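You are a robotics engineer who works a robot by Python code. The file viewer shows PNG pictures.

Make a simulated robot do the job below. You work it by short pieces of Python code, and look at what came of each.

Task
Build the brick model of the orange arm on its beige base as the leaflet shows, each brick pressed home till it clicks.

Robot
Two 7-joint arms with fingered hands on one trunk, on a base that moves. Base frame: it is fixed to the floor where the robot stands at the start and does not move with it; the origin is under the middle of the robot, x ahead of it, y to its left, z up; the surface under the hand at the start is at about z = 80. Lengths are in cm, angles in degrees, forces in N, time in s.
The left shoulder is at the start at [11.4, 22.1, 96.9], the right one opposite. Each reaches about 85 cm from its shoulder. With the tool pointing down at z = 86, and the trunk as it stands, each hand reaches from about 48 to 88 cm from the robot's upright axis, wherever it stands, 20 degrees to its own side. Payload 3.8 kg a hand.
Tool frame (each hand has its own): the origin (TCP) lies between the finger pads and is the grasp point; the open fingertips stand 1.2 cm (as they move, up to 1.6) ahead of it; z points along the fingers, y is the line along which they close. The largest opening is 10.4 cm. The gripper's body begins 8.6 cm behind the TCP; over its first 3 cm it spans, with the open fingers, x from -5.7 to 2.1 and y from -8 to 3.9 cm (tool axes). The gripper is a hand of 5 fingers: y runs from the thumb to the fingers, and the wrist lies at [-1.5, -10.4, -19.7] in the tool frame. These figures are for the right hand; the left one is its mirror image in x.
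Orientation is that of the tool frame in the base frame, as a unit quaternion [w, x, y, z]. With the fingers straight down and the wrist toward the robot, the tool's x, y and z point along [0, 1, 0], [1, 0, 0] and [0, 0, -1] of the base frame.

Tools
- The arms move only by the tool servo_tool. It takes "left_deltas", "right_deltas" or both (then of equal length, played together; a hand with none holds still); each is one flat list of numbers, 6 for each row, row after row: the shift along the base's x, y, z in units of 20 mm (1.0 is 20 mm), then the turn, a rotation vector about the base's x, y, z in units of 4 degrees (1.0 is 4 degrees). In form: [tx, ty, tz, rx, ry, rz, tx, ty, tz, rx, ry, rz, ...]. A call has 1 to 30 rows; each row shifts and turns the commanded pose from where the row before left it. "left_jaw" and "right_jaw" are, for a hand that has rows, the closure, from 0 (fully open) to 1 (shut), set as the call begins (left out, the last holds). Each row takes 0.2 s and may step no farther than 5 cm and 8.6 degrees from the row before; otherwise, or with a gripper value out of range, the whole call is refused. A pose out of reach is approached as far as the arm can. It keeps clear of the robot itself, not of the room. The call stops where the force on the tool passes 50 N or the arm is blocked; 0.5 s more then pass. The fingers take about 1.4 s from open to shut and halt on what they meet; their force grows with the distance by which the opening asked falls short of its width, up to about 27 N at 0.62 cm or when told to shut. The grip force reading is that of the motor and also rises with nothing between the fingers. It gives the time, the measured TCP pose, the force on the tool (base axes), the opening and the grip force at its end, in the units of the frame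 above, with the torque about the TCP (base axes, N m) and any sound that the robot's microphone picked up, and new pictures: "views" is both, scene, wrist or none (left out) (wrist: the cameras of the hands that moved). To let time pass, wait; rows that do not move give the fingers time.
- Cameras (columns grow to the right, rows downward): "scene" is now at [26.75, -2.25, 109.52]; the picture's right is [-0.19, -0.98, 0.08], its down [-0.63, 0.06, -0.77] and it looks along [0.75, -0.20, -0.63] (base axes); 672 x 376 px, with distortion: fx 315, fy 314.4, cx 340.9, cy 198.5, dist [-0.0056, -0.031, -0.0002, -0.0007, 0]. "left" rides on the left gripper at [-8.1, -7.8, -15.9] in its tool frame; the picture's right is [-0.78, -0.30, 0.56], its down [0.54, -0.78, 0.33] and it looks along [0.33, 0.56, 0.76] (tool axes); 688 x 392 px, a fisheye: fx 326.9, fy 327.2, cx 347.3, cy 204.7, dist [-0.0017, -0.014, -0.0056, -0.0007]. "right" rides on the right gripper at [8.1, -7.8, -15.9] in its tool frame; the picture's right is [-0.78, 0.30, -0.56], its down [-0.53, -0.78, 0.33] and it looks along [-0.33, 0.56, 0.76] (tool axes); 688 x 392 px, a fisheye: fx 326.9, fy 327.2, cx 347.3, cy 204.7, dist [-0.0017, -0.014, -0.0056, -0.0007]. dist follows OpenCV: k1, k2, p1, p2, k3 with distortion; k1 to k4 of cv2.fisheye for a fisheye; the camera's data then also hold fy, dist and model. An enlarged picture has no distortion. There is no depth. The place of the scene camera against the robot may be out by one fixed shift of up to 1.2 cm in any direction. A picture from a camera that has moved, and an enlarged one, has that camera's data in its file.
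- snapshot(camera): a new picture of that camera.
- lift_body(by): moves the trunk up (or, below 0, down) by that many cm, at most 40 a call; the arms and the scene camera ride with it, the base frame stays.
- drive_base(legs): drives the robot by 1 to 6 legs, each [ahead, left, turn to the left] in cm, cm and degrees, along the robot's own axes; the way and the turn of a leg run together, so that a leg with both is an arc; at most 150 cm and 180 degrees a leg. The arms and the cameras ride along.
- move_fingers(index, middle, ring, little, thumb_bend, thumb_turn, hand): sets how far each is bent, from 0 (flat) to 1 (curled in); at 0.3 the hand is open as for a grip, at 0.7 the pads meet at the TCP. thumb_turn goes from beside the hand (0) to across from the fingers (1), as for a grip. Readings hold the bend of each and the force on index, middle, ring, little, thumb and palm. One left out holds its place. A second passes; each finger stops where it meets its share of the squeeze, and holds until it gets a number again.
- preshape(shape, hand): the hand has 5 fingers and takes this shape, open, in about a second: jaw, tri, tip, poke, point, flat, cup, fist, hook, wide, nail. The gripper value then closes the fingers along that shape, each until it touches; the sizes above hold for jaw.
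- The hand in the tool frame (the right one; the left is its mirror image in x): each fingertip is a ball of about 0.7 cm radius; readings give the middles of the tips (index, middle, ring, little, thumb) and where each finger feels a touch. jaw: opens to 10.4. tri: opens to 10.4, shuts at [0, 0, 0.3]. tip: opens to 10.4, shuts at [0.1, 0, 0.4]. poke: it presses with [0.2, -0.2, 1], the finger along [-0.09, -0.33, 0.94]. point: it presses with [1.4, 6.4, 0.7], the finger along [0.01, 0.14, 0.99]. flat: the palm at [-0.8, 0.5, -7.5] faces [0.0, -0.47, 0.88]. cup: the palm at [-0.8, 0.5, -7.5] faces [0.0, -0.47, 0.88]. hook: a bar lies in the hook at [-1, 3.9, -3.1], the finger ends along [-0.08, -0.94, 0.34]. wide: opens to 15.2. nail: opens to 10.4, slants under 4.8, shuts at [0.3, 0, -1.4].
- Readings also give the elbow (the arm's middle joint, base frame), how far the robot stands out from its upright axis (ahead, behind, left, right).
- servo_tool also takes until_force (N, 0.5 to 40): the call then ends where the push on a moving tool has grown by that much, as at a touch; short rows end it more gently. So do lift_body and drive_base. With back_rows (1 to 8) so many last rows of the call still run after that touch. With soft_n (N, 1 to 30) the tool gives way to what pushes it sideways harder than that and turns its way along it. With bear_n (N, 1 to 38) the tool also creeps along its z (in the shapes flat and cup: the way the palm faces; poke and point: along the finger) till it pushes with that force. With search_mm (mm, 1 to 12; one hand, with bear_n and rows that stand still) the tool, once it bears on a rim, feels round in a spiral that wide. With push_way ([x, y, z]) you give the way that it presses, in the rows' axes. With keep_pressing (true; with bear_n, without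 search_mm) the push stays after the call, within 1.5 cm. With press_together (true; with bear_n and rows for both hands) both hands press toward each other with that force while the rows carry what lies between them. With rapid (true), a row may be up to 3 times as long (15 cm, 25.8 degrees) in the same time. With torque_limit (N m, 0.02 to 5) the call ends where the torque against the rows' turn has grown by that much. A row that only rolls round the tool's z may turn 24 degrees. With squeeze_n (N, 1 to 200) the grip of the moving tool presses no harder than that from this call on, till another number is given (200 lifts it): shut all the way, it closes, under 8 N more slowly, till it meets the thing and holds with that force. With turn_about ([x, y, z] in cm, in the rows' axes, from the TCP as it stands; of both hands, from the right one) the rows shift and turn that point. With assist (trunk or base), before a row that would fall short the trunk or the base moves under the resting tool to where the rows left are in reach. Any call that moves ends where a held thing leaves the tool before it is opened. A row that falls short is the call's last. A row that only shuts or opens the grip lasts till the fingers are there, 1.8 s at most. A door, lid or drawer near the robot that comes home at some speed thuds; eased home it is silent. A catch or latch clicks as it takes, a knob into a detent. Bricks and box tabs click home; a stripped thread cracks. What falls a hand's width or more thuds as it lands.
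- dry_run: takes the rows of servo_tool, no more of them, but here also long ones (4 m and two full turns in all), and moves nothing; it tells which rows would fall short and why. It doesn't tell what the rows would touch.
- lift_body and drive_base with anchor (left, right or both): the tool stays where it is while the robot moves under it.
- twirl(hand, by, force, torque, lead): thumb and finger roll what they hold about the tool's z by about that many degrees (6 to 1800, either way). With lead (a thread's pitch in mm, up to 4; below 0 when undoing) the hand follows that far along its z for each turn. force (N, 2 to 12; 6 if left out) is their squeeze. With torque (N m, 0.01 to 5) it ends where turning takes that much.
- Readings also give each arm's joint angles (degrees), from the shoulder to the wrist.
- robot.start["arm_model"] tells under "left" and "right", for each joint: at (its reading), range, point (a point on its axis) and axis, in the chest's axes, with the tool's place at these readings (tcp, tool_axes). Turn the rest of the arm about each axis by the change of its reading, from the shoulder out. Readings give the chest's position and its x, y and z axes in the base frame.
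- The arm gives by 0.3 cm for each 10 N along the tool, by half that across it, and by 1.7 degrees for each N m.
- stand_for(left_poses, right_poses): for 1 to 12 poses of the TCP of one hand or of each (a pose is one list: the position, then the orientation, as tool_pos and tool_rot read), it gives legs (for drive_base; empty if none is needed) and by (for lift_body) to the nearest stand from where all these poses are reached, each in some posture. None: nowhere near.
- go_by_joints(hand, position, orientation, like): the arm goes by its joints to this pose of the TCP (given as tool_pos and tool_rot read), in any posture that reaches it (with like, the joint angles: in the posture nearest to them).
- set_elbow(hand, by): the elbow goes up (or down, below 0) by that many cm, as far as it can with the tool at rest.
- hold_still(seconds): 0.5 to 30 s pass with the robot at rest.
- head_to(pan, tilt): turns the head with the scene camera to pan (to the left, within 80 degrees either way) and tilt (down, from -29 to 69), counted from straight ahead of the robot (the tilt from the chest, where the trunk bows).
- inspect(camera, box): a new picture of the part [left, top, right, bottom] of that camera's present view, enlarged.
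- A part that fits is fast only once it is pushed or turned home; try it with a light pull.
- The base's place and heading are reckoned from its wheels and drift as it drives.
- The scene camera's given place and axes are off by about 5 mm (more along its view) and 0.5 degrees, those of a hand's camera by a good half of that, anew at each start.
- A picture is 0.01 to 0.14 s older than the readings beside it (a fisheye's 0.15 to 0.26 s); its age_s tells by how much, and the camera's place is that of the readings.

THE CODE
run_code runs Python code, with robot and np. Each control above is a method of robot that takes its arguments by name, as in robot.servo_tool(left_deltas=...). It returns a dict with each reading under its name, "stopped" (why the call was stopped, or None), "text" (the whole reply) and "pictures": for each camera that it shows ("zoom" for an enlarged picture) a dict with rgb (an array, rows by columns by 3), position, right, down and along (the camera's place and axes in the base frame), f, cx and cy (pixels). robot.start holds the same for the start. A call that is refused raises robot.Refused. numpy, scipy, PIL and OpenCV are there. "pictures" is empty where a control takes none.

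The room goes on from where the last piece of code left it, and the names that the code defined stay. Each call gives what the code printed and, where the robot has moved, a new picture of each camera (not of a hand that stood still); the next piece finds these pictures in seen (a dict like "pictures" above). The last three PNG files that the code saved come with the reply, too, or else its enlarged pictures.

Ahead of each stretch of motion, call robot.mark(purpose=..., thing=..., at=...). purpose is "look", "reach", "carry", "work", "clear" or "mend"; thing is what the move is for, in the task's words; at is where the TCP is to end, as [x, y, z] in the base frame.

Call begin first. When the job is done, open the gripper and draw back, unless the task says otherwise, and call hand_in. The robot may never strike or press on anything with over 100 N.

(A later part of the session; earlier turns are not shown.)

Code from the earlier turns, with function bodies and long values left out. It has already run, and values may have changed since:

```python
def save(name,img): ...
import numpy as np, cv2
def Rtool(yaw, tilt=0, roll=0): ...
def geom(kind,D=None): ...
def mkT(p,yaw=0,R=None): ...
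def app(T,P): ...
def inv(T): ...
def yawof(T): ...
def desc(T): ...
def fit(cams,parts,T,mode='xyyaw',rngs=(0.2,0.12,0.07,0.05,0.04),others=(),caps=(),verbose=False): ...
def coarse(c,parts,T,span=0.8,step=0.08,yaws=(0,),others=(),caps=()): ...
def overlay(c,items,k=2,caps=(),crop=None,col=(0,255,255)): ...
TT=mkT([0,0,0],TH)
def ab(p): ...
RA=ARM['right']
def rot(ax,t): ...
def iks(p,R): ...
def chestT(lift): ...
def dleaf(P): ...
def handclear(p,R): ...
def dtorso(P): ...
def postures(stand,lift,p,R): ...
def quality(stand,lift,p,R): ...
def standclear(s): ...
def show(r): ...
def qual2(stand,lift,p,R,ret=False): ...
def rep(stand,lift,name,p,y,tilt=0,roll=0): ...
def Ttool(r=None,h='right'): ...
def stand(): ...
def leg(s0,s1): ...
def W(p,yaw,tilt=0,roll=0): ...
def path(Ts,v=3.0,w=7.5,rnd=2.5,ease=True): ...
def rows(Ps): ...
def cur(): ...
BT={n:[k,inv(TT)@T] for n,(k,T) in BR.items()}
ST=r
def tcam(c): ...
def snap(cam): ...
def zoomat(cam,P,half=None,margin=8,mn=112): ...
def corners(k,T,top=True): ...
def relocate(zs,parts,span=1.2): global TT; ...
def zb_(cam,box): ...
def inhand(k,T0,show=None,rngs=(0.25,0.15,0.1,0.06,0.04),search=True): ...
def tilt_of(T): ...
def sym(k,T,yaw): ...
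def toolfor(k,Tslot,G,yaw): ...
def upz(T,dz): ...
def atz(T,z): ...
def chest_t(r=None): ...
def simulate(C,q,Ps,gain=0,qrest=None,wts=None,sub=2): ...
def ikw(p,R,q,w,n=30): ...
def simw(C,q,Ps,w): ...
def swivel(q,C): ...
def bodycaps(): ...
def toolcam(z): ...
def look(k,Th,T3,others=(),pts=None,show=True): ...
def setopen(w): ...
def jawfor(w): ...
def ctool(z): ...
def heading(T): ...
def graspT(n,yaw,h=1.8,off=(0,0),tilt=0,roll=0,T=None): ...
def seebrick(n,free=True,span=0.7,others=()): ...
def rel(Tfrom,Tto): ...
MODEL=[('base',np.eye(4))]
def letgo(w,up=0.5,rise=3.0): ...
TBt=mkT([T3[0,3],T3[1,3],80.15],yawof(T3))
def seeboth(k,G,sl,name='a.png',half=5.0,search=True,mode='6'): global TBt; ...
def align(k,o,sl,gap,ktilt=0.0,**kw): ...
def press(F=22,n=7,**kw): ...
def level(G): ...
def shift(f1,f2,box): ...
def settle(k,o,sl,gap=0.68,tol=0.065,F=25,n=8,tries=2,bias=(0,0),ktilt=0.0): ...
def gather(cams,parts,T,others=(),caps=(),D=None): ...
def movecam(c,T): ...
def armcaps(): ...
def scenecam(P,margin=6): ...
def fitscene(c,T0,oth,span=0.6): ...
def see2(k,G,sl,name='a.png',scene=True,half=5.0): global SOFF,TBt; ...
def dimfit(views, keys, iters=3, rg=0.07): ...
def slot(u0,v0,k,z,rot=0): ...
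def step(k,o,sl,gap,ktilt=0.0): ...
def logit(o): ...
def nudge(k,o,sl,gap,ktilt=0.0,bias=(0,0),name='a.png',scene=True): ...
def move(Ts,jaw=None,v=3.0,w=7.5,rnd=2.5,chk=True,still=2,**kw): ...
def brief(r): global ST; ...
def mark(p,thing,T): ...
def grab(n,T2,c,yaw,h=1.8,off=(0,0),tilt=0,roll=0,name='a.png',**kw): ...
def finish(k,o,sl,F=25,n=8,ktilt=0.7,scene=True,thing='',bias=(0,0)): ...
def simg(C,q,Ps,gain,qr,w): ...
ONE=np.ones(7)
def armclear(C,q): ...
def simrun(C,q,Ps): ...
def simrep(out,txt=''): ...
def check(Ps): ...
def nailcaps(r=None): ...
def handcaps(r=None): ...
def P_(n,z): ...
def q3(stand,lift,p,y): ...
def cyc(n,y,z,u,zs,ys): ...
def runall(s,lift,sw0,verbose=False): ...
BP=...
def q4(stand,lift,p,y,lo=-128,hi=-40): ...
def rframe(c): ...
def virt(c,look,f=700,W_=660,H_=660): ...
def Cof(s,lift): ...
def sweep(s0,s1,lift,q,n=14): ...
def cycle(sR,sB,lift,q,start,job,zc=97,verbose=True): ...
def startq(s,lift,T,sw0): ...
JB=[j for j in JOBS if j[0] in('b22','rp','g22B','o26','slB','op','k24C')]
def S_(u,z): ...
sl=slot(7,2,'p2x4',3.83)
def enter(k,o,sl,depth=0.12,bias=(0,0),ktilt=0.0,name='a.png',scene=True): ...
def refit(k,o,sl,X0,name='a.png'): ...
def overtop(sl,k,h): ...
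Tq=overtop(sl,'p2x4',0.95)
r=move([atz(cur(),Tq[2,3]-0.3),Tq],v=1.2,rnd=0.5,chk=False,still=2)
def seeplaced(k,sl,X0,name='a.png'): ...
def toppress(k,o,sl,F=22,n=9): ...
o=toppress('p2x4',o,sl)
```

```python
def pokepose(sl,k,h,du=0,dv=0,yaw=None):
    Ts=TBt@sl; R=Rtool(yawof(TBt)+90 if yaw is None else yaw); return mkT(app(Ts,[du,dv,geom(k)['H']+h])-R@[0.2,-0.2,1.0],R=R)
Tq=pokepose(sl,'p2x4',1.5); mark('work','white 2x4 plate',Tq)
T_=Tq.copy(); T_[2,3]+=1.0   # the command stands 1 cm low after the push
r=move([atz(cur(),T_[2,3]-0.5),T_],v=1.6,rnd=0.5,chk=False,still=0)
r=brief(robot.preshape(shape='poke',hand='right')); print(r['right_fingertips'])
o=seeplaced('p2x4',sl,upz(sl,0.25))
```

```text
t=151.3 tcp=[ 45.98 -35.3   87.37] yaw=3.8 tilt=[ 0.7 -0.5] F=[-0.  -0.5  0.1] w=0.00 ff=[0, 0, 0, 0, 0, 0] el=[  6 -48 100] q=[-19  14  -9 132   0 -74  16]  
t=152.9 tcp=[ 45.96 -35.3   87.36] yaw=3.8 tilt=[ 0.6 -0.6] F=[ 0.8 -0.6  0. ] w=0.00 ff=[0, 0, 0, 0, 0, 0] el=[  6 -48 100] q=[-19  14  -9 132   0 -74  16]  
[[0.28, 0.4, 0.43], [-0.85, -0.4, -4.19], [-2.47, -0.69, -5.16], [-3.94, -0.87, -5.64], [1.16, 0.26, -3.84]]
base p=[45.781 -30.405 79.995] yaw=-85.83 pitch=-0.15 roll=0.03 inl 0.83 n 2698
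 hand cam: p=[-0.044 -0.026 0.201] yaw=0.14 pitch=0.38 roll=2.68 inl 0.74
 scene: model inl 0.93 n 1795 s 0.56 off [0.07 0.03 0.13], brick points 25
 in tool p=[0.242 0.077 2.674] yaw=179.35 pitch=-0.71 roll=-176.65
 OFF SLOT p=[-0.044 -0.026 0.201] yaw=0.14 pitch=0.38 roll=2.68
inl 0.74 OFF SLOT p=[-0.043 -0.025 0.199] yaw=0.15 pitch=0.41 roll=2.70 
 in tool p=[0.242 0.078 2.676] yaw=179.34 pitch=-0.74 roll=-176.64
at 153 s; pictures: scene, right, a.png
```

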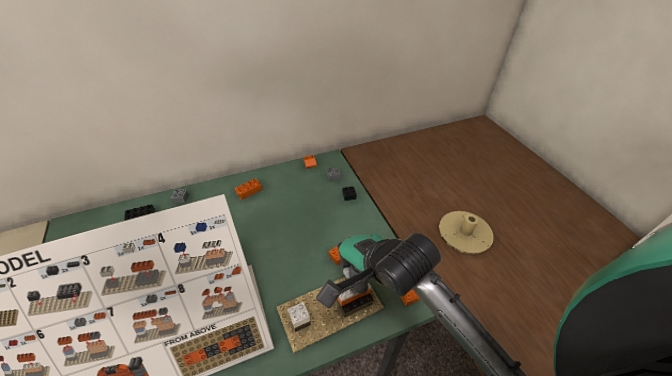

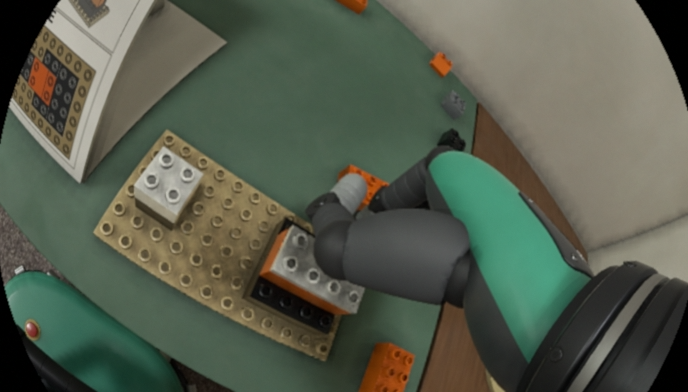

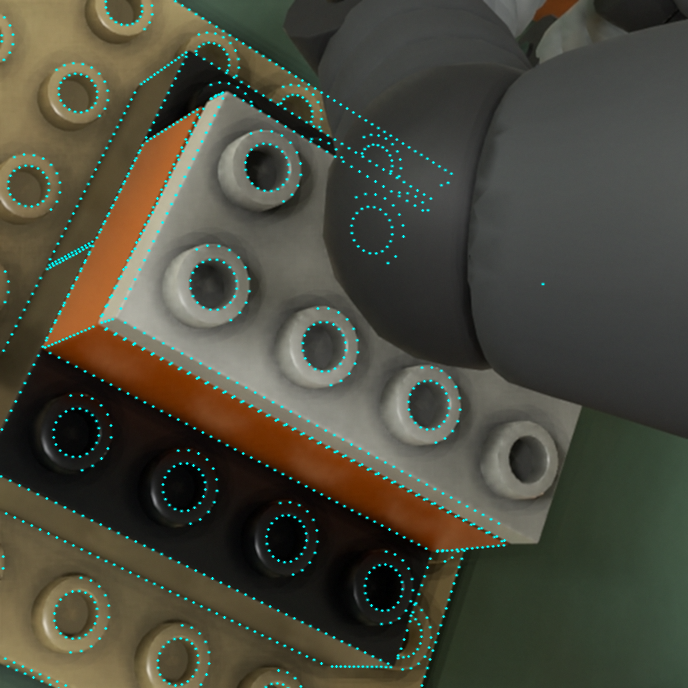

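```python
r=brief(robot.servo_tool(right_deltas=[0,0,-0.3,0,0,0]+[0]*6*8,bear_n=26,push_way=[0,0,-1],views='none')); print(r['right_finger forces'],r.get('right_touch'),r['right_fingertips'])
o=seeplaced('p2x4',sl,sl)
```

```text
t=155.2 tcp=[ 46.54 -35.34  86.11] yaw=3.5 tilt=[-0.1 -0.2] F=[ 2.7 -3.3 26.4] w=0.00 ff=[29, 0, 0, 0, 0, 0] el=[  5 -48 100] q=[-19  14  -9 130   0 -70  16]  ['heard: click']
[28.8, 0.1, 0.0, 0.1, 0.0, 0.0] [[0.6, 0.04, 0.85], None, None, None, None] [[0.27, -0.2, 0.18], [-0.93, -0.4, -4.76], [-2.49, -0.69, -5.52], [-3.71, -0.82, -6.18], [0.61, -0.3, -4.11]]
base p=[45.923 -30.390 79.871] yaw=-85.83 pitch=-0.09 roll=-0.03 inl 0.89 n 2562
 hand cam: p=[-0.047 -0.054 0.150] yaw=0.01 pitch=0.07 roll=-0.33 inl 0.79
 scene: model inl 0.94 n 1789 s 0.57 off [ 0.15  0.   -0.08], brick points 26
 in tool p=[0.276 -0.321 1.514] yaw=179.31 pitch=-0.03 roll=179.37
 OFF SLOT p=[-0.047 -0.054 0.150] yaw=0.01 pitch=0.07 roll=-0.33
inl 0.8 OFF SLOT p=[-0.046 -0.055 0.153] yaw=-0.01 pitch=0.02 roll=-0.33 
 in tool p=[0.276 -0.322 1.511] yaw=179.33 pitch=0.02 roll=179.38
at 155 s; pictures: scene, right, a.png
```

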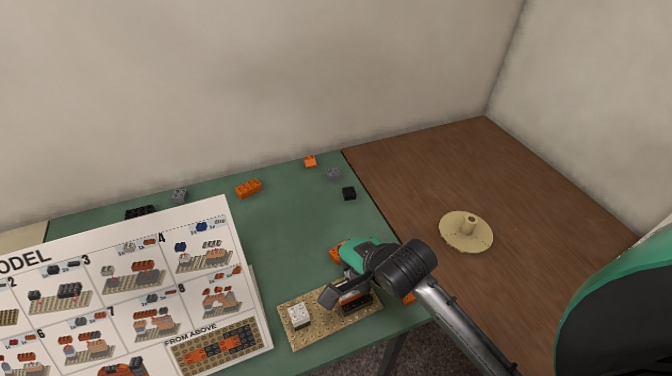

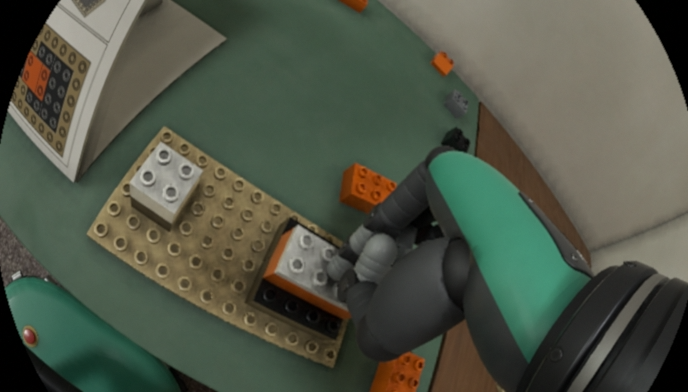

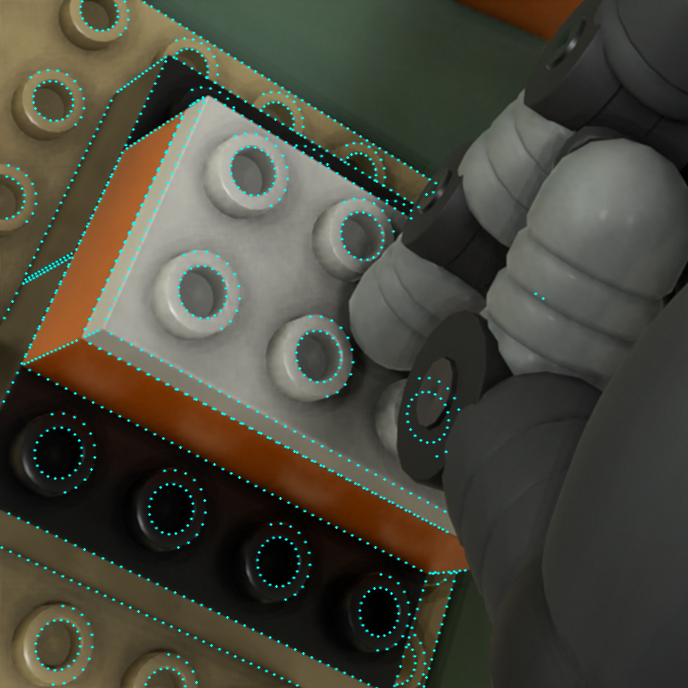

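```python
MODEL.append(('p2x4',slot(7,2,'p2x4',3.85)))
def setchest():
    global CH
    s=stand(); CH=inv(mkT([s[0],s[1],0],s[2]))@chest_t()
def Cof(s,lift=None): return mkT([s[0],s[1],0],s[2])@CH
setchest(); print(desc(CH),stand())
_chestT=chestT
def chestT(lift): return CH
sR=tuple(stand()); setopen(5.0)
for sB in ((12,-9,60),(12,-16,68),(12.5,-13,65),(12.5,-18,75)):
    print(sB,np.round(standclear(sB),1),' '.join('%s %.1f/%d'%((n,)+q4(sB,27,P_(n,z),y)) for n,y,z in BP[:6]+BP[7:]+[('o24B',18,81.8),('g22A',-4,81.8),('k22B',-10,81.8)]))
S=W(S_(4.8,86),3)
for sB in ((12.5,-13,65),):
    q=startq(sR,27,S,-88); print(np.round(q),armclear(Cof(sR),q)[3],ab(ST['right_elbow']))
    for j in JB: q,S=cycle(sR,sB,27,q,S,j)
```

```text
p=[-2.011 0.082 127.330] yaw=-0.14 pitch=1.91 roll=-0.02 [  9.58 -18.87   3.21]
(12, -9, 60) [13.7  2.7 16.6] b22 8.9/-121 rp 7.3/-118 g22B 9.7/-124 o26 9.0/-116 slB 5.1/-124 op 6.8/-123 k24C 8.7/-124 k24C -9.0/0 o24B 11.3/-78 g22A 9.7/-67 k22B 7.3/-68
(12, -16, 68) [ 8.   3.5 10.3] b22 9.4/-122 rp 7.5/-114 g22B 10.4/-127 o26 9.6/-105 slB 5.6/-119 op 7.0/-126 k24C 9.0/-127 k24C -9.0/0 o24B 10.6/-74 g22A 8.5/-68 k22B 5.9/-71
(12.5, -13, 65) [ 9.7  2.6 13. ] b22 9.7/-122 rp 8.2/-119 g22B 10.5/-126 o26 9.4/-105 slB 5.6/-118 op 7.3/-125 k24C 9.3/-126 k24C 5.2/-114 o24B 10.7/-73 g22A 8.8/-68 k22B 6.2/-71
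(12.5, -18, 75) [4.5 3.8 9.2] b22 9.7/-115 rp 8.3/-119 g22B 11.1/-125 o26 8.9/-87 slB 5.6/-111 op 7.7/-125 k24C 9.7/-125 k24C 6.2/-114 o24B 9.4/-68 g22A 7.2/-64 k22B 4.5/-68
[ 51.  67. -92. 130.  12. -64.  86.] [ 24.84 -65.79 117.82] [  5.42 -47.95  99.93]
b22   out:e0.0 lf21.3 jm9(j4) | sweep [16.  5. 12.] | down:e0.0 lf9.5 jm24(j5) hand[ 5. 12.] sw-119 | back:e0.0 lf15.6 jm8(j4) q=[ 48  44 -89 125  10 -81  87] sw-69
rp    out:e0.0 lf15.6 jm10(j4) | sweep [15.  7. 11.] | down:e0.0 lf7.5 jm24(j5) hand[ 7. 12.] sw-113 | back:e0.0 lf15.3 jm11(j4) q=[ 50  44 -92 124  10 -80  89] sw-71
g22B  out:e0.0 lf15.3 jm9(j4) | sweep [14. 14.  3.] | down:e0.0 lf8.7 jm38(j6) hand[14. -1.] sw-109 | back:e0.0 lf23.3 jm6(j4) q=[ 48  72 -85 134  16 -63  81] sw-87
o26   out:e0.0 lf23.3 jm6(j4) | sweep [15.  9.  8.] | down:e0.0 lf10.5 jm9(j5) hand[6. 9.] sw-129 | back:e0.0 lf19.5 jm3(j4) q=[ 44  56 -78 134  15 -80  80] sw-71
slB   out:e0.0 lf19.5 jm5(j4) | sweep [10. 10.  8.] | down:e0.0 lf5.1 jm35(j4) hand[6. 9.] sw-108 | back:e0.0 lf21.9 jm3(j4) q=[ 44  63 -74 138  20 -77  78] sw-75
op    out:e0.0 lf21.9 jm4(j4) | sweep [13.  9.  4.] | down:e0.0 lf4.5 jm54(j4) hand[6. 8.] sw-97 | back:e0.0 lf23.8 jm6(j4) q=[ 40  72 -74 136  18 -65  77] sw-84
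k24C  out:e0.0 lf23.8 jm6(j4) | sweep [13. 14.  2.] | down:e0.0 lf5.5 jm42(j6) hand[13.  2.] sw-96 | back:e0.0 lf25.9 jm25(j4) q=[ 47  72 -65 114 104 -58 -62] sw-87
at 155 s; pictures: none, as the robot has not moved
```

```python
SB=(12,-15,68); SR=(9.6,-18.9,3.2)
mark('clear','white 2x4 plate',upz(cur(),4))
r=move([upz(cur(),5.2)],still=0,chk=False,rnd=1.5)
Tp=graspT('b22',146,h=1.85); mark('reach','blue 2x2 brick',Tp)
r=brief(robot.preshape(shape='tri',hand='right'))
def plan_out(Tp,sw,zc=97,sB=None,amax=83):
    sB=sB or SB; CR,CB=chest_t(),Cof(sB); Th=atz(Tp,zc); Th[0,3]=min(Th[0,3],amax); To=CR@inv(CB)@Th
    Q,el,cl,cb,jm=postures(sB,27,Tp[:3,3],Tp[:3,:3]); m=(Q[:,5]<0)&(Q[:,2]<30)&(Q[:,1]<88)
    qp=min(Q[m],key=lambda q:abs(swivel(q,CB)-sw)); Pd=path([Th,upz(Tp,4),Tp]); up_=simrun(CB,qp,Pd[::-1]); simrep(up_,'descent (reversed)')
    q1=up_[-1][0]; q0=np.array(ST['right_joint angles']); pts=[]
    for t in np.linspace(0,1,9):
        q=q0+(q1-q0)*t; pp,RR,_,_=RA.fk(q); T=CR@mkT(pp,R=RR); pts.append(np.r_[T[:3,3],armclear(CR,q)[:3]])
    print(np.round(pts).astype(int).T); print('sweep',np.round(sweep(tuple(stand()),sB,27,q1)[0],1))
    return To,q1,Th
To,q1,Th=plan_out(Tp,-115)
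```

```text
t=156.2 tcp=[ 45.98 -35.37  89.87] yaw=4.0 tilt=[ 0.8 -0.4] F=[ 0.   0.1 -0.2] w=0.00 ff=[0, 0, 0, 0, 0, 0] el=[  7 -48 100] q=[-17  14  -9 135   1 -79  15]  
t=157.1 tcp=[ 45.99 -35.39  89.86] yaw=4.0 tilt=[ 0.8 -0.4] F=[-0.7  0.9 -0.4] w=9.65 ff=[0, 0, 0, 0, 0, 0] el=[  7 -48  99] q=[-17  14  -9 135   1 -79  15]  
descent (reversed) err 0.00 arm-leaflet 9.3 lowest 97 body 12.1 joint margin 25 (j5) dq 4 end q=[ 49  98 -70  94 135 -68 -99] el=[ 60 -33 129]
[[ 46  46  45  43  43  42  43  44  44]
 [-35 -31 -30 -33 -38 -44 -50 -57 -63]
 [ 90  89  87  85  85  86  88  92  97]
 [ 23  20  19  19  21  26  34  43  53]
 [ 94  95  97 101 101 102 104 107 112]
 [  5   6   8   9  10  11  12  12  12]]
sweep [16.3  5.4 11.9]
at 157 s; pictures: scene, right
```

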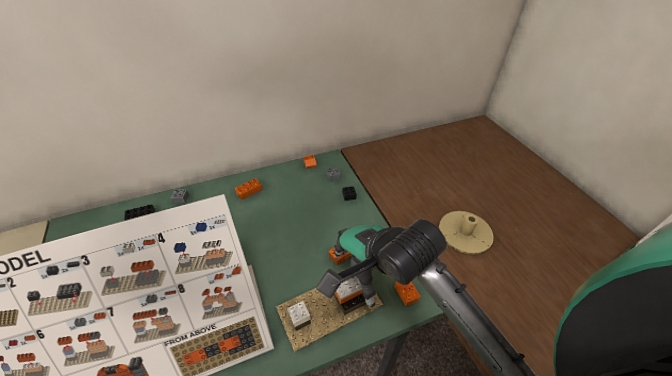

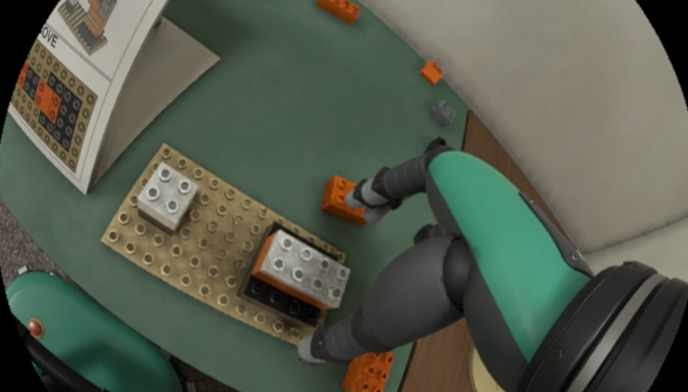

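```python
def nullwalk(C,q,dz):
    """posture after the elbow went up by dz with the tool at rest"""
    q=np.array(q,float); p,R,P,A=RA.fk(q); z0=app(C,P[3])[2]
    for i in range(400):
        pp,RR,P,A=RA.fk(q); z=app(C,P[3])[2]
        if (z-z0-dz)*np.sign(dz)>=0: break
        nv=np.linalg.svd(np.r_[np.cross(A,pp-P).T,20*A.T])[2][-1]; g=(app(C,RA.fk(q+nv)[2][3])[2]-z)
        q,_=ikw(p,R,np.clip(q+nv*np.sign(g*dz)*1.5,RA.rng[:,0],RA.rng[:,1]),ONE)
    return q
def outpose(Tp,zc=97,sB=None,amax=83):
    Th=atz(Tp,zc); Th[0,3]=min(Th[0,3],amax); return Cof(stand())@inv(Cof(sB or SB))@Th,Th
def tryelbow(q,Th,Tp,dzs,sB=None):
    sB=sB or SB
    for dz in dzs:
        q2=nullwalk(Cof(stand()),q,dz) if dz else q
        simrep(simrun(Cof(sB),q2,path([Th,upz(Tp,4),Tp])),'elbow +%d sweep %s'%(dz,np.round(sweep(tuple(stand()),sB,27,q2)[0])))
To,Th=outpose(Tp,zc=95)
r=move([upz(cur(),1.5),To],jaw=jawfor(5.0),still=0,v=3.5,w=8)
tryelbow(np.array(ST['right_joint angles']),Th,Tp,(0,6,10,14,18))
```

```text
rows 12 hand-leaflet 14.5 hand-wall 41.1 | ok | err 0.02 arm-leaflet 22.9 lowest 94 body 4.9 joint margin 6 (j4) dq 14 end q=[-15  56  28  93  95 -97 -86] el=[ 12 -66 112]
t=162.2 tcp=[ 44.34 -63.05  95.17] yaw=81.3 tilt=[0.1 0. ] F=[-1.3  0.3  0.6] w=4.96 ff=[0, 0, 0, 0, 0, 0] el=[ 12 -65 111] q=[-13  54  28  93  93 -99 -85]  
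elbow +0 sweep [ 6.  6. 12.] err 0.00 arm-leaflet 2.2 lowest 97 body 10.0 joint margin 16 (j6) dq 4 end q=[  -7   48   14   77   85  -88 -100] el=[ 53 -30 108]
elbow +6 sweep [10.  6. 12.] err 0.00 arm-leaflet 4.7 lowest 97 body 11.1 joint margin 29 (j6) dq 6 end q=[ -10   61    0   77  102  -76 -101] el=[ 57 -31 113]
elbow +10 sweep [12.  6. 12.] err 0.01 arm-leaflet 6.9 lowest 97 body 11.8 joint margin 26 (j1) dq 24 end q=[  -6   71  -15   77  116  -67 -104] el=[ 59 -31 117]
elbow +14 sweep [14.  6. 12.] err 0.89 arm-leaflet 11.0 lowest 98 body 12.0 joint margin 0 (j1) dq 15 end q=[ -66  105   13   81  164  -48 -127] el=[ 62 -24 128]
elbow +18 sweep [14.  6. 12.] err 0.89 arm-leaflet 11.0 lowest 98 body 12.0 joint margin 0 (j1) dq 15 end q=[ -66  105   13   81  164  -48 -127] el=[ 62 -24 128]
at 162 s; pictures: scene, right
```

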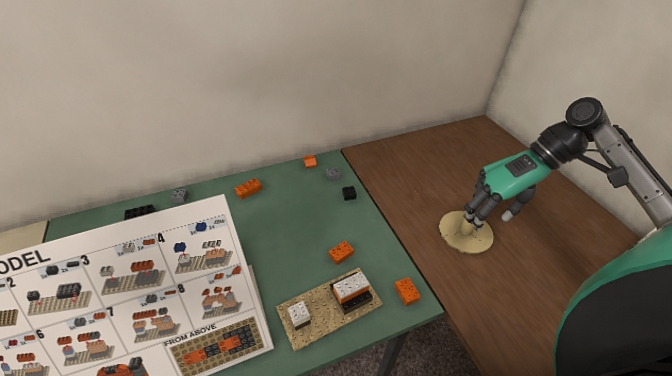

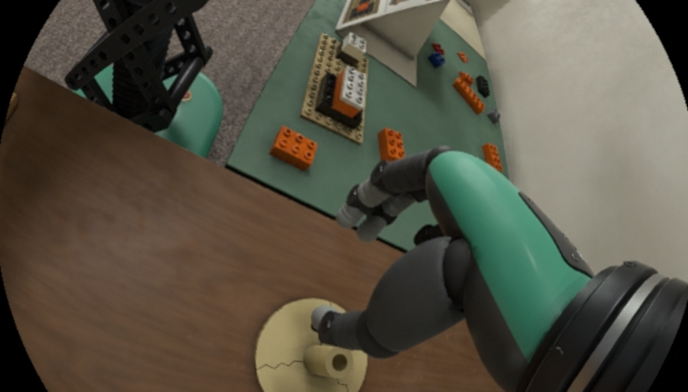

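```python
r=brief(robot.set_elbow(hand='right',by=7))
q=np.array(ST['right_joint angles']); sw,_=sweep(tuple(stand()),SB,27,q); print(np.round(sw,1)); assert sw.min()>4
def goto(s):
    r=brief(robot.drive_base(legs=[leg(stand(),s)])); print('stand',stand(),np.round(standclear(stand()),1)); return r
r=goto(SB)
```

```text
t=163.2 tcp=[ 44.36 -63.05  95.14] yaw=81.2 tilt=[0.2 0.1] F=[ 0.6 -0.3  0. ] w=4.96 ff=[0, 0, 0, 0, 0, 0] el=[ 12 -69 118] q=[-28  68  28  93 108 -84 -88]  
[10.7  6.2 12.2]
t=166.8 tcp=[66.78 -2.44 95.02] yaw=145.9 tilt=[0.3 0. ] F=[0.1 0.1 0.8] w=4.96 ff=[0, 0, 0, 0, 0, 0] el=[ 58 -34 118] q=[-28  68  28  93 108 -84 -88]  
stand [ 12.05 -15.26  67.71] [ 8.3  3.4 11. ]
at 167 s; pictures: scene, right, left
```

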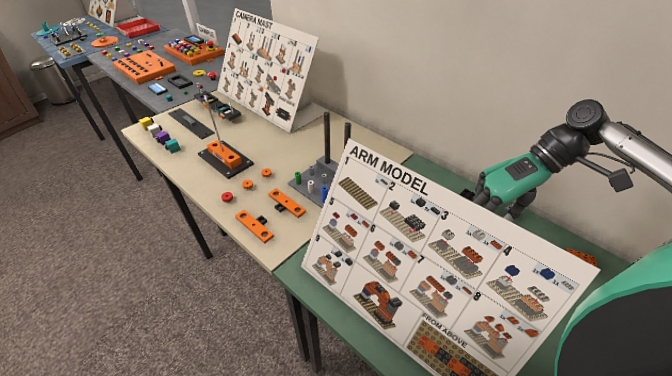

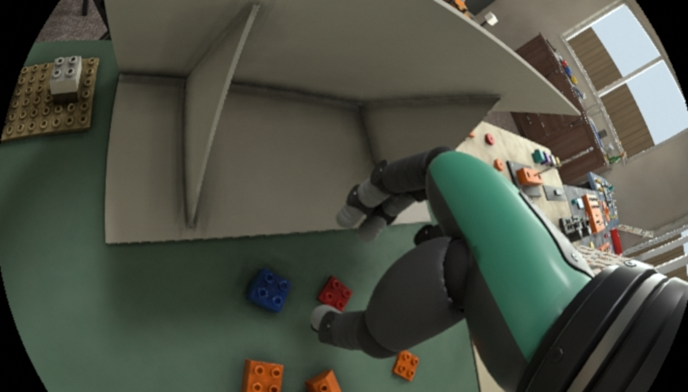

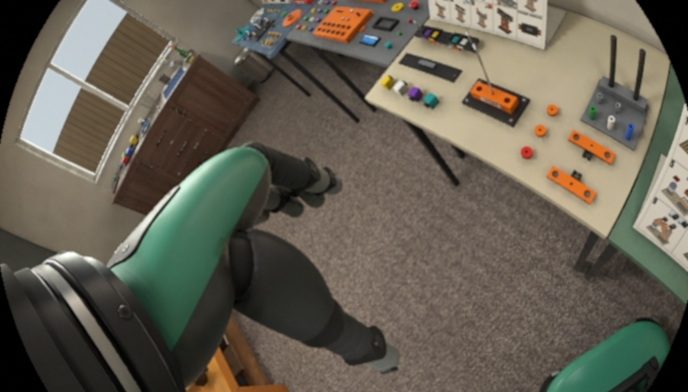

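```python
def reloc(names):
    z=zoomat('right',np.vstack([corners(*BT[n]) for n in names]),margin=14); c=tcam(z); parts=[BT[n] for n in names]
    cen=np.mean([T[:3,3] for k,T in parts],0); T0=mkT([cen[0],cen[1],0]); pl=[(k,inv(T0)@T) for k,T in parts]; c['caps']=bodycaps()
    T,s=coarse(c,pl,T0,span=1.2,step=0.1,yaws=(-1.5,0,1.5)); T,info=fit(c,pl,T,'xyzyaw')
    print('reloc score %.2f inl %.2f shift %s yaw %.2f'%(s,info['inl'],np.round(T[:3,3]-T0[:3,3],2),yawof(T)))
    global TT
    if info['inl']>0.6: T[2,3]=0; TT=TT@T@inv(T0)
reloc(['b22','rp'])
Tp=graspT('b22',146,h=1.85)
r=move([atz(Tp,85.2)],v=2.5)
T2,c=seebrick('b22'); save('a.png',overlay(c,[('2x2',T2)],k=1))
```

```text
reloc score 0.51 inl 0.71 shift [-0.3   0.35  0.12] yaw 0.34
rows 7 hand-leaflet 6.6 hand-wall 12.1 | ok | err 0.00 arm-leaflet 7.0 lowest 100 body 11.5 joint margin 31 (j6) dq 6 end q=[-15  66   4  83 107 -75 -97] el=[ 58 -32 115]
t=168.6 tcp=[66.92 -2.53 85.17] yaw=146.1 tilt=[0.2 0.3] F=[0.6 0.4 0.3] w=4.96 ff=[0, 0, 0, 0, 0, 0] el=[ 58 -32 115] q=[-15  66   4  83 106 -76 -97]  
b22 seen: score 0.49 p=[66.882 -2.435 79.812] yaw=-33.76 pitch=0.00 roll=0.00 inl 0.92 n 295 | from map [ 0.    0.08 -0.16] 0.2 | in tool [-0.17  0.02  5.13]
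at 169 s; pictures: scene, right, a.png
```

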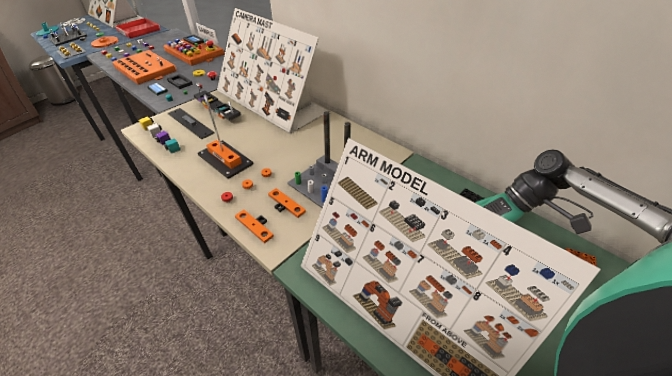

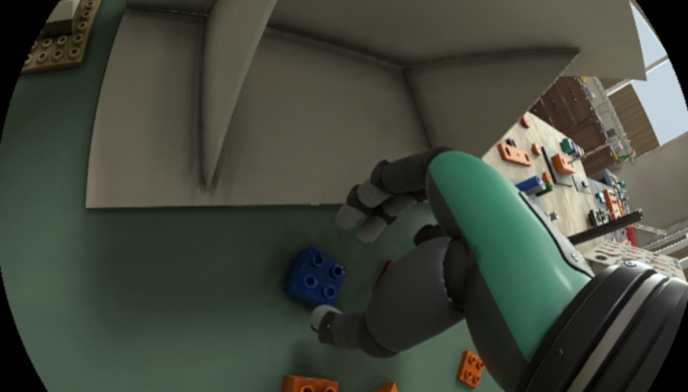

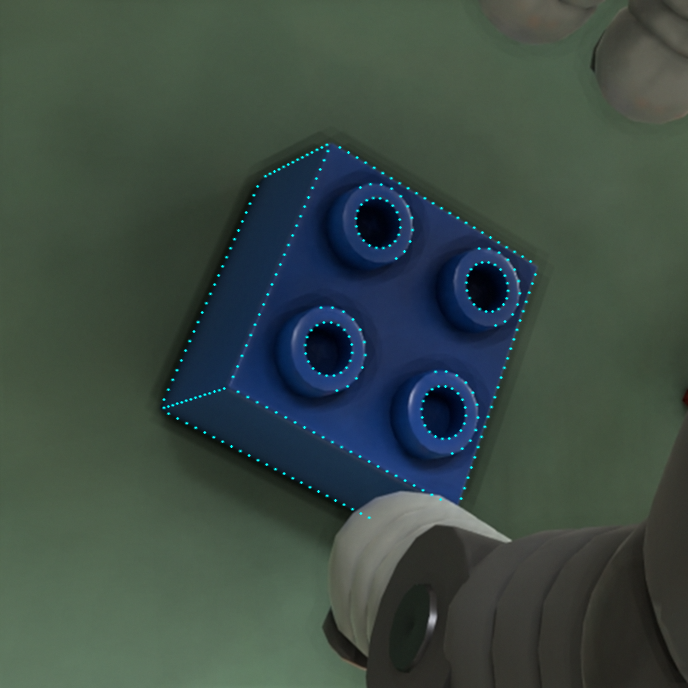

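```python
G=grab('b22',T2,c,146,h=1.85,name=None)
assert np.abs(G[:2,3]).max()<0.4 and abs(G[2,3]-1.85)<0.35
sl=slot(1,2,'2x2',3.82); Tgt=toolfor('2x2',TBt@sl,level(G),3); setopen(3.2); mark('carry','blue 2x2 brick',Tgt)
r=move([atz(cur(),91)],still=0)
sw,Te=sweep(tuple(stand()),SR,27,np.array(ST['right_joint angles'])); print(np.round(sw,1),Te[:3,3]); assert sw.min()>3
r=goto(SR)
r=move([W([46,-40,90.5],25),atz(Tgt,89.5),upz(Tgt,1.6)],still=3,v=3.5)
o=see2('2x2',G,sl)
```

```text
t=169.9 tcp=[66.87 -2.65 81.95] yaw=146.1 tilt=[ 0.2 -0.3] F=[-0.1  0.7  0.3] w=4.96 ff=[0, 0, 0, 0, 0, 0] el=[ 57 -31 113] q=[ -10   62   -1   78  103  -75 -100]  
t=171.8 tcp=[66.89 -2.62 81.98] yaw=146.1 tilt=[ 0.2 -0.3] F=[0.1 0.8 0.7] w=2.68 ff=[5, 7, 0, 0, 12, 0] el=[ 57 -31 113] q=[ -10   62   -1   78  103  -75 -100]  
held inl 0.78 | in tool p=[0.008 -0.196 1.914] yaw=-87.48 pitch=0.57 roll=179.45 [[0.96, 1.43, 0.45], [-0.85, 1.43, 0.38], None, None, [0.08, -1.83, 0.33]]
rows 6 hand-leaflet 8.6 hand-wall 12.3 | ok | err 0.00 arm-leaflet 5.3 lowest 97 body 11.2 joint margin 36 (j6) dq 6 end q=[-25  69  18  90 109 -79 -92] el=[ 58 -34 117]
t=173.4 tcp=[66.94 -2.52 90.89] yaw=146.1 tilt=[ 0.2 -0.3] F=[-0.1  0.3  0.2] w=2.60 ff=[5, 7, 0, 0, 11, 0] el=[ 58 -34 117] q=[-24  69  18  90 108 -79 -92]  
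[ 9.4  8.6 12. ] [ 44.57 -62.78  91.08]
t=176.7 tcp=[ 44.23 -62.86  90.91] yaw=81.2 tilt=[ 0.1 -0.3] F=[ 0.2 -0.1 -0.1] w=2.57 ff=[5, 6, 0, 0, 11, 0] el=[ 12 -68 117] q=[-24  69  18  90 108 -79 -92]  
stand [  9.75 -18.75   2.77] [ 8.2  9.6 13.5]
rows 15 hand-leaflet 3.0 hand-wall 41.1 | ok | err 0.02 arm-leaflet 16.3 lowest 94 body 6.2 joint margin 9 (j4) dq 19 end q=[  1  25 -40 127  -6 -81  43] el=[ 15 -51 100]
t=180.3 tcp=[ 45.66 -24.08  87.8 ] yaw=6.9 tilt=[-0.2 -0.1] F=[-0.8 -1.1 -0.2] w=2.54 ff=[5, 6, 0, 0, 11, 0] el=[ 14 -50 100] q=[ -1  22 -38 127  -8 -81  40]  
base p=[46.290 -30.658 79.972] yaw=-84.34 pitch=0.15 roll=-0.09 inl 0.89 n 1889
 hand cam: p=[-0.330 -0.150 1.421] yaw=-1.21 pitch=1.76 roll=-0.54 inl 0.81
 scene: model inl 0.95 n 267 s 0.65 off [-0.01  0.09 -0.14], brick points 0
 in tool p=[0.013 -0.277 1.975] yaw=-87.56 pitch=0.82 roll=178.03
 OFF SLOT p=[-0.330 -0.150 1.421] yaw=-1.21 pitch=1.76 roll=-0.54
at 180 s; pictures: scene, right, left, a.png
```

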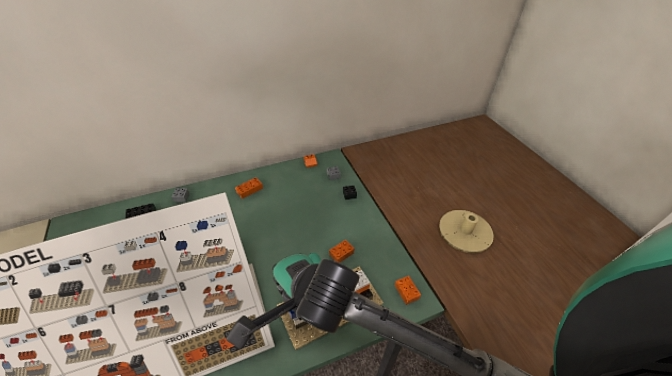

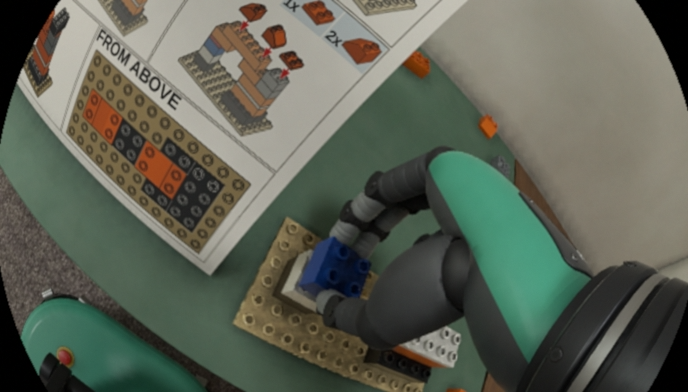

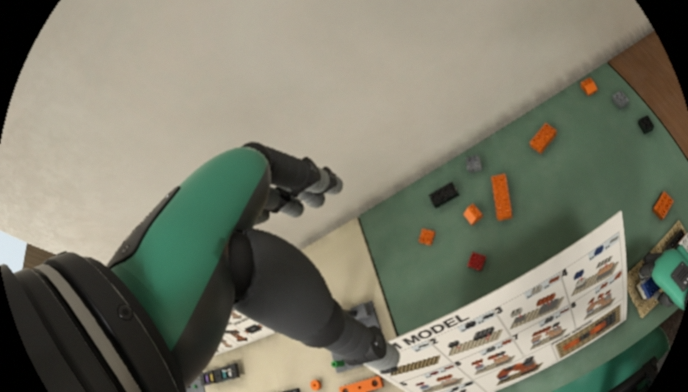

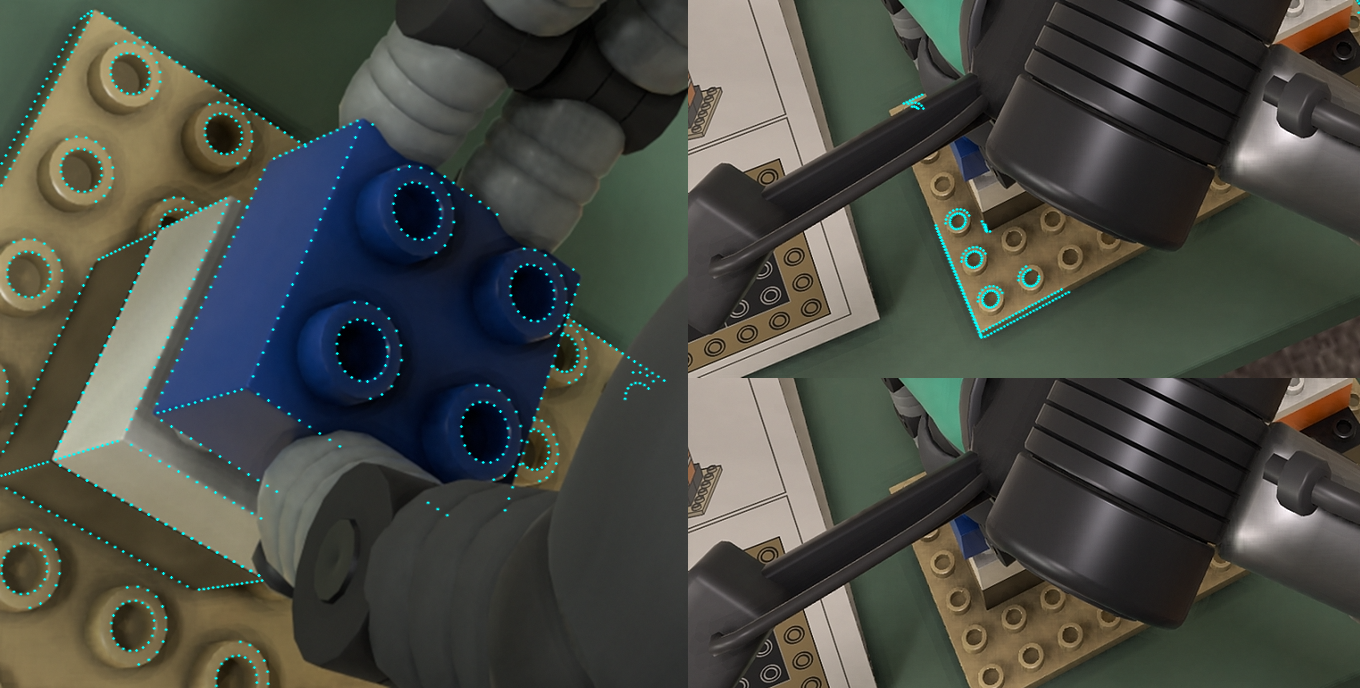

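```python
mark('work','blue 2x2 brick',upz(cur(),-1.4))
d=step('2x2',o,sl,0.7,0.7)
r=brief(robot.servo_tool(right_deltas=list(d/2)*2+[0]*24,right_jaw=1.0,squeeze_n=200,views='none'))
o=see2('2x2',o['G'],sl,scene=False)
o=finish('2x2',o,sl,F=22,n=7,scene=False,thing='blue 2x2 brick')
```

```text
t=181.6 tcp=[ 45.93 -24.32  86.96] yaw=7.7 tilt=[-0.1 -1.2] F=[-0.7 -0.2  0.1] w=2.10 ff=[12, 13, 0, 0, 26, 0] el=[ 14 -51  99] q=[ -2  23 -38 126  -8 -80  39]  
base p=[46.204 -30.699 79.914] yaw=-84.41 pitch=0.04 roll=-0.12 inl 0.91 n 1855
 hand cam: p=[0.036 -0.045 0.621] yaw=-1.20 pitch=1.51 roll=-1.21 inl 0.85
 in tool p=[0.000 -0.279 1.985] yaw=-86.81 pitch=1.59 roll=177.31
 OFF SLOT p=[0.036 -0.045 0.621] yaw=-1.20 pitch=1.51 roll=-1.21
t=182.9 tcp=[ 45.96 -24.27  86.78] yaw=9.0 tilt=[-1.3 -2.2] F=[ 0.4 -1.1  5.1] w=2.11 ff=[13, 14, 0, 0, 26, 0] el=[ 14 -51  99] q=[ -1  23 -39 125  -9 -78  38]  
base p=[46.168 -30.747 79.814] yaw=-84.41 pitch=0.10 roll=-0.15 inl 0.90 n 1897
 hand cam: p=[0.041 0.112 0.401] yaw=0.15 pitch=0.07 roll=-0.49 inl 0.85
 in tool p=[-0.022 -0.286 1.946] yaw=-86.93 pitch=1.94 roll=177.71
 OFF SLOT p=[0.041 0.112 0.401] yaw=0.15 pitch=0.07 roll=-0.49
NOT PRESSED
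at 183 s; pictures: scene, right, a.png
```

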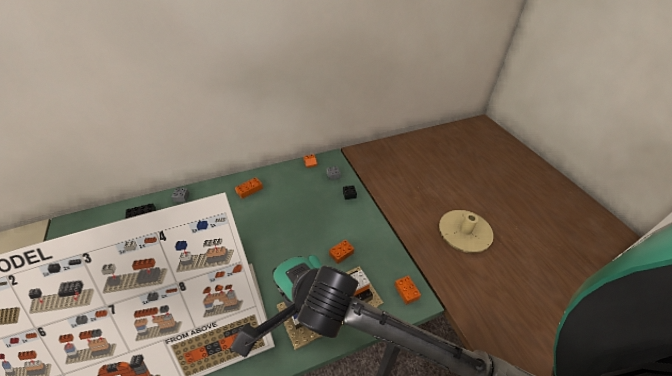

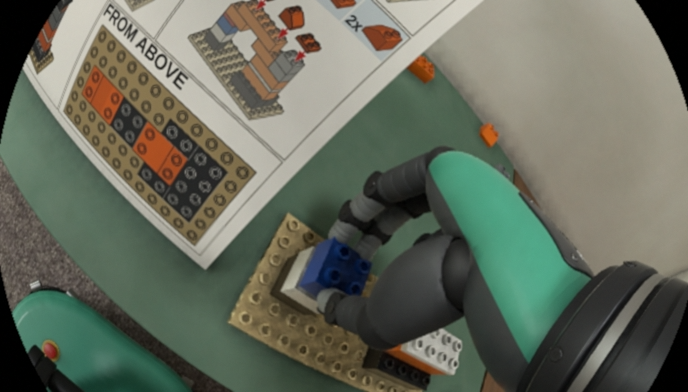

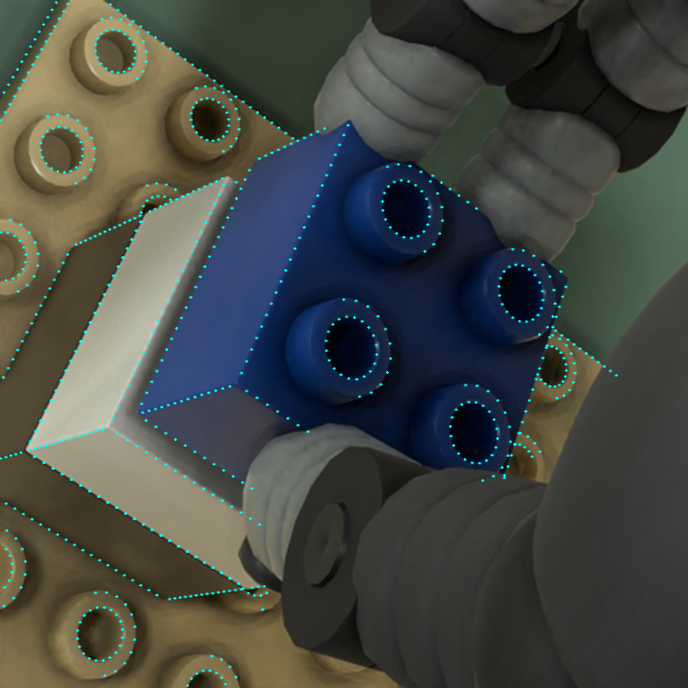

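```python
import inspect as _i
mark('carry','blue 2x2 brick',upz(cur(),-0.4))
d=step('2x2',o,sl,0.75,0.0); print(d)
# first up, then sideways
up=d*[0,0,1,0,0,0]; sd=d*[1,1,0,1,1,1]
brief(robot.servo_tool(right_deltas=list(up)+list(sd)+[0]*18,views='none'))
o=see2('2x2',o['G'],sl,scene=False)
```

```text
[-0.06 -0.    0.17  0.   -0.   -0.04]
t=184.0 tcp=[ 45.74 -24.26  86.9 ] yaw=8.8 tilt=[-0.9 -2.3] F=[-0.2 -0.4 -0.3] w=2.00 ff=[11, 15, 0, 0, 26, 0] el=[ 14 -51  99] q=[ -2  23 -39 126  -9 -79  38]  
base p=[46.263 -30.700 79.904] yaw=-84.33 pitch=0.10 roll=-0.12 inl 0.89 n 1872
 hand cam: p=[-0.153 -0.065 0.468] yaw=2.90 pitch=1.14 roll=-0.33 inl 0.85
 in tool p=[0.080 -0.283 1.995] yaw=-89.66 pitch=1.47 roll=176.60
 OFF SLOT p=[-0.153 -0.065 0.468] yaw=2.90 pitch=1.14 roll=-0.33
at 184 s; pictures: scene, a.png
```

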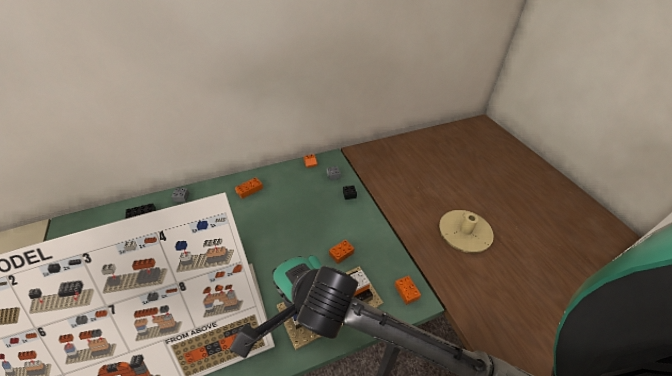

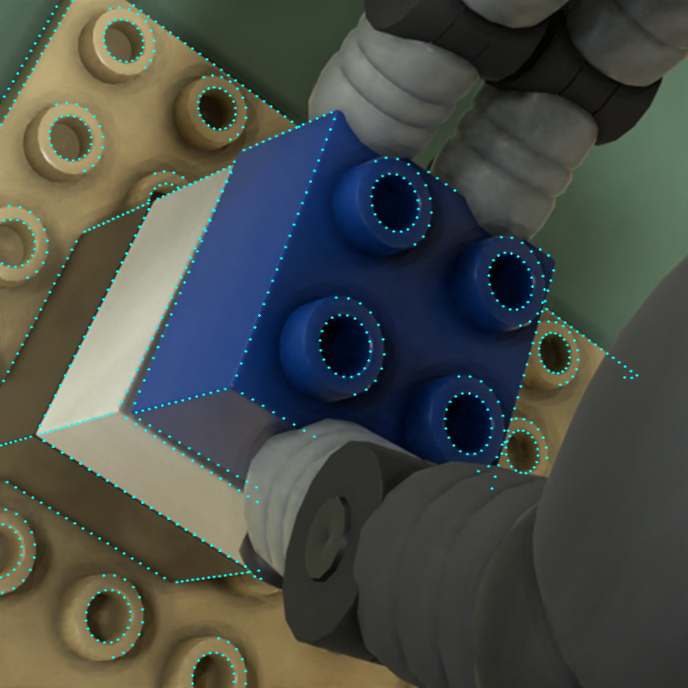

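```python
o=nudge('2x2',o,sl,0.58,ktilt=0.7,scene=False)
```

```text
t=184.9 tcp=[ 45.82 -24.32  87.04] yaw=6.2 tilt=[-1.2 -3.2] F=[ 0.5  0.5 -1. ] w=2.08 ff=[13, 14, 0, 0, 27, 0] el=[ 14 -50  99] q=[ -2  22 -40 125 -13 -81  40]  
base p=[46.225 -30.781 80.013] yaw=-84.37 pitch=0.03 roll=-0.15 inl 0.90 n 1857
 hand cam: p=[-0.012 -0.045 0.582] yaw=0.19 pitch=0.08 roll=-0.04 inl 0.88
 in tool p=[0.081 -0.287 1.989] yaw=-89.80 pitch=1.46 roll=176.60
 OFF SLOT p=[-0.012 -0.045 0.582] yaw=0.19 pitch=0.08 roll=-0.04
at 185 s; pictures: scene, a.png
```

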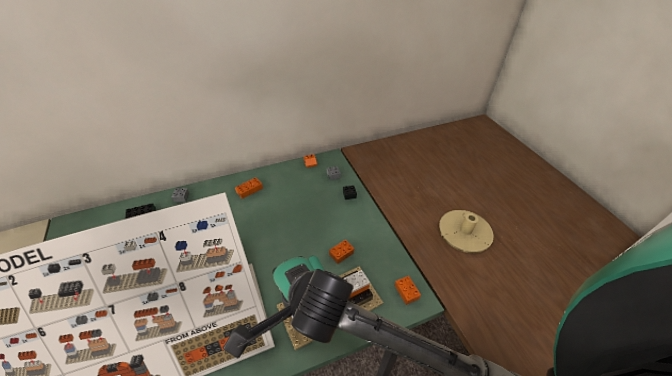

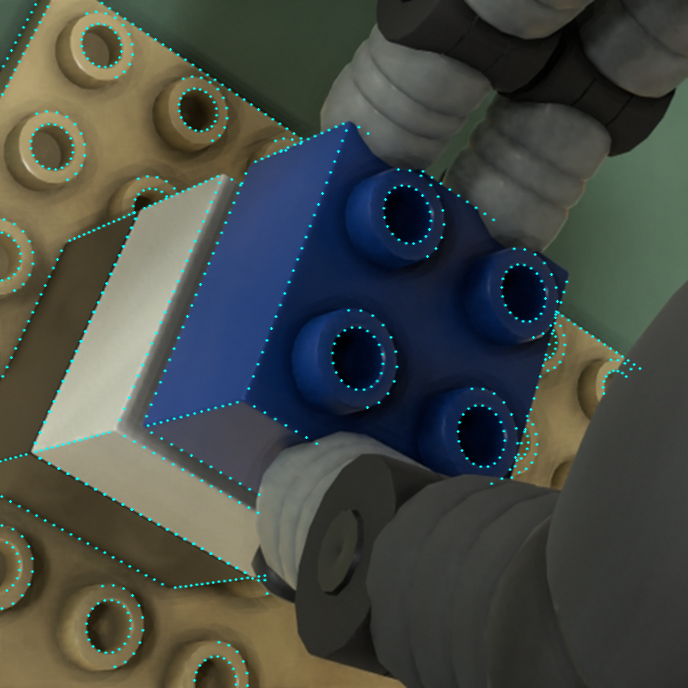

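```python
o=finish('2x2',o,sl,F=22,n=7,ktilt=0,scene=False,thing='blue 2x2 brick'); print(o['click'])
```

```text
t=186.2 tcp=[ 45.89 -24.24  86.73] yaw=6.1 tilt=[-1.4 -3.1] F=[0.2 0.7 4.3] w=2.02 ff=[13, 15, 0, 0, 28, 0] el=[ 14 -50  99] q=[ -2  22 -39 125 -12 -80  40]  
base p=[46.206 -30.634 80.018] yaw=-84.37 pitch=0.11 roll=-0.09 inl 0.89 n 1828
 hand cam: p=[0.037 0.063 0.380] yaw=-1.53 pitch=0.53 roll=-0.65 inl 0.85
 in tool p=[0.032 -0.292 1.958] yaw=-88.03 pitch=2.25 roll=176.33
 OFF SLOT p=[0.037 0.063 0.380] yaw=-1.53 pitch=0.53 roll=-0.65
NOT PRESSED
False
at 186 s; pictures: scene, a.png
```

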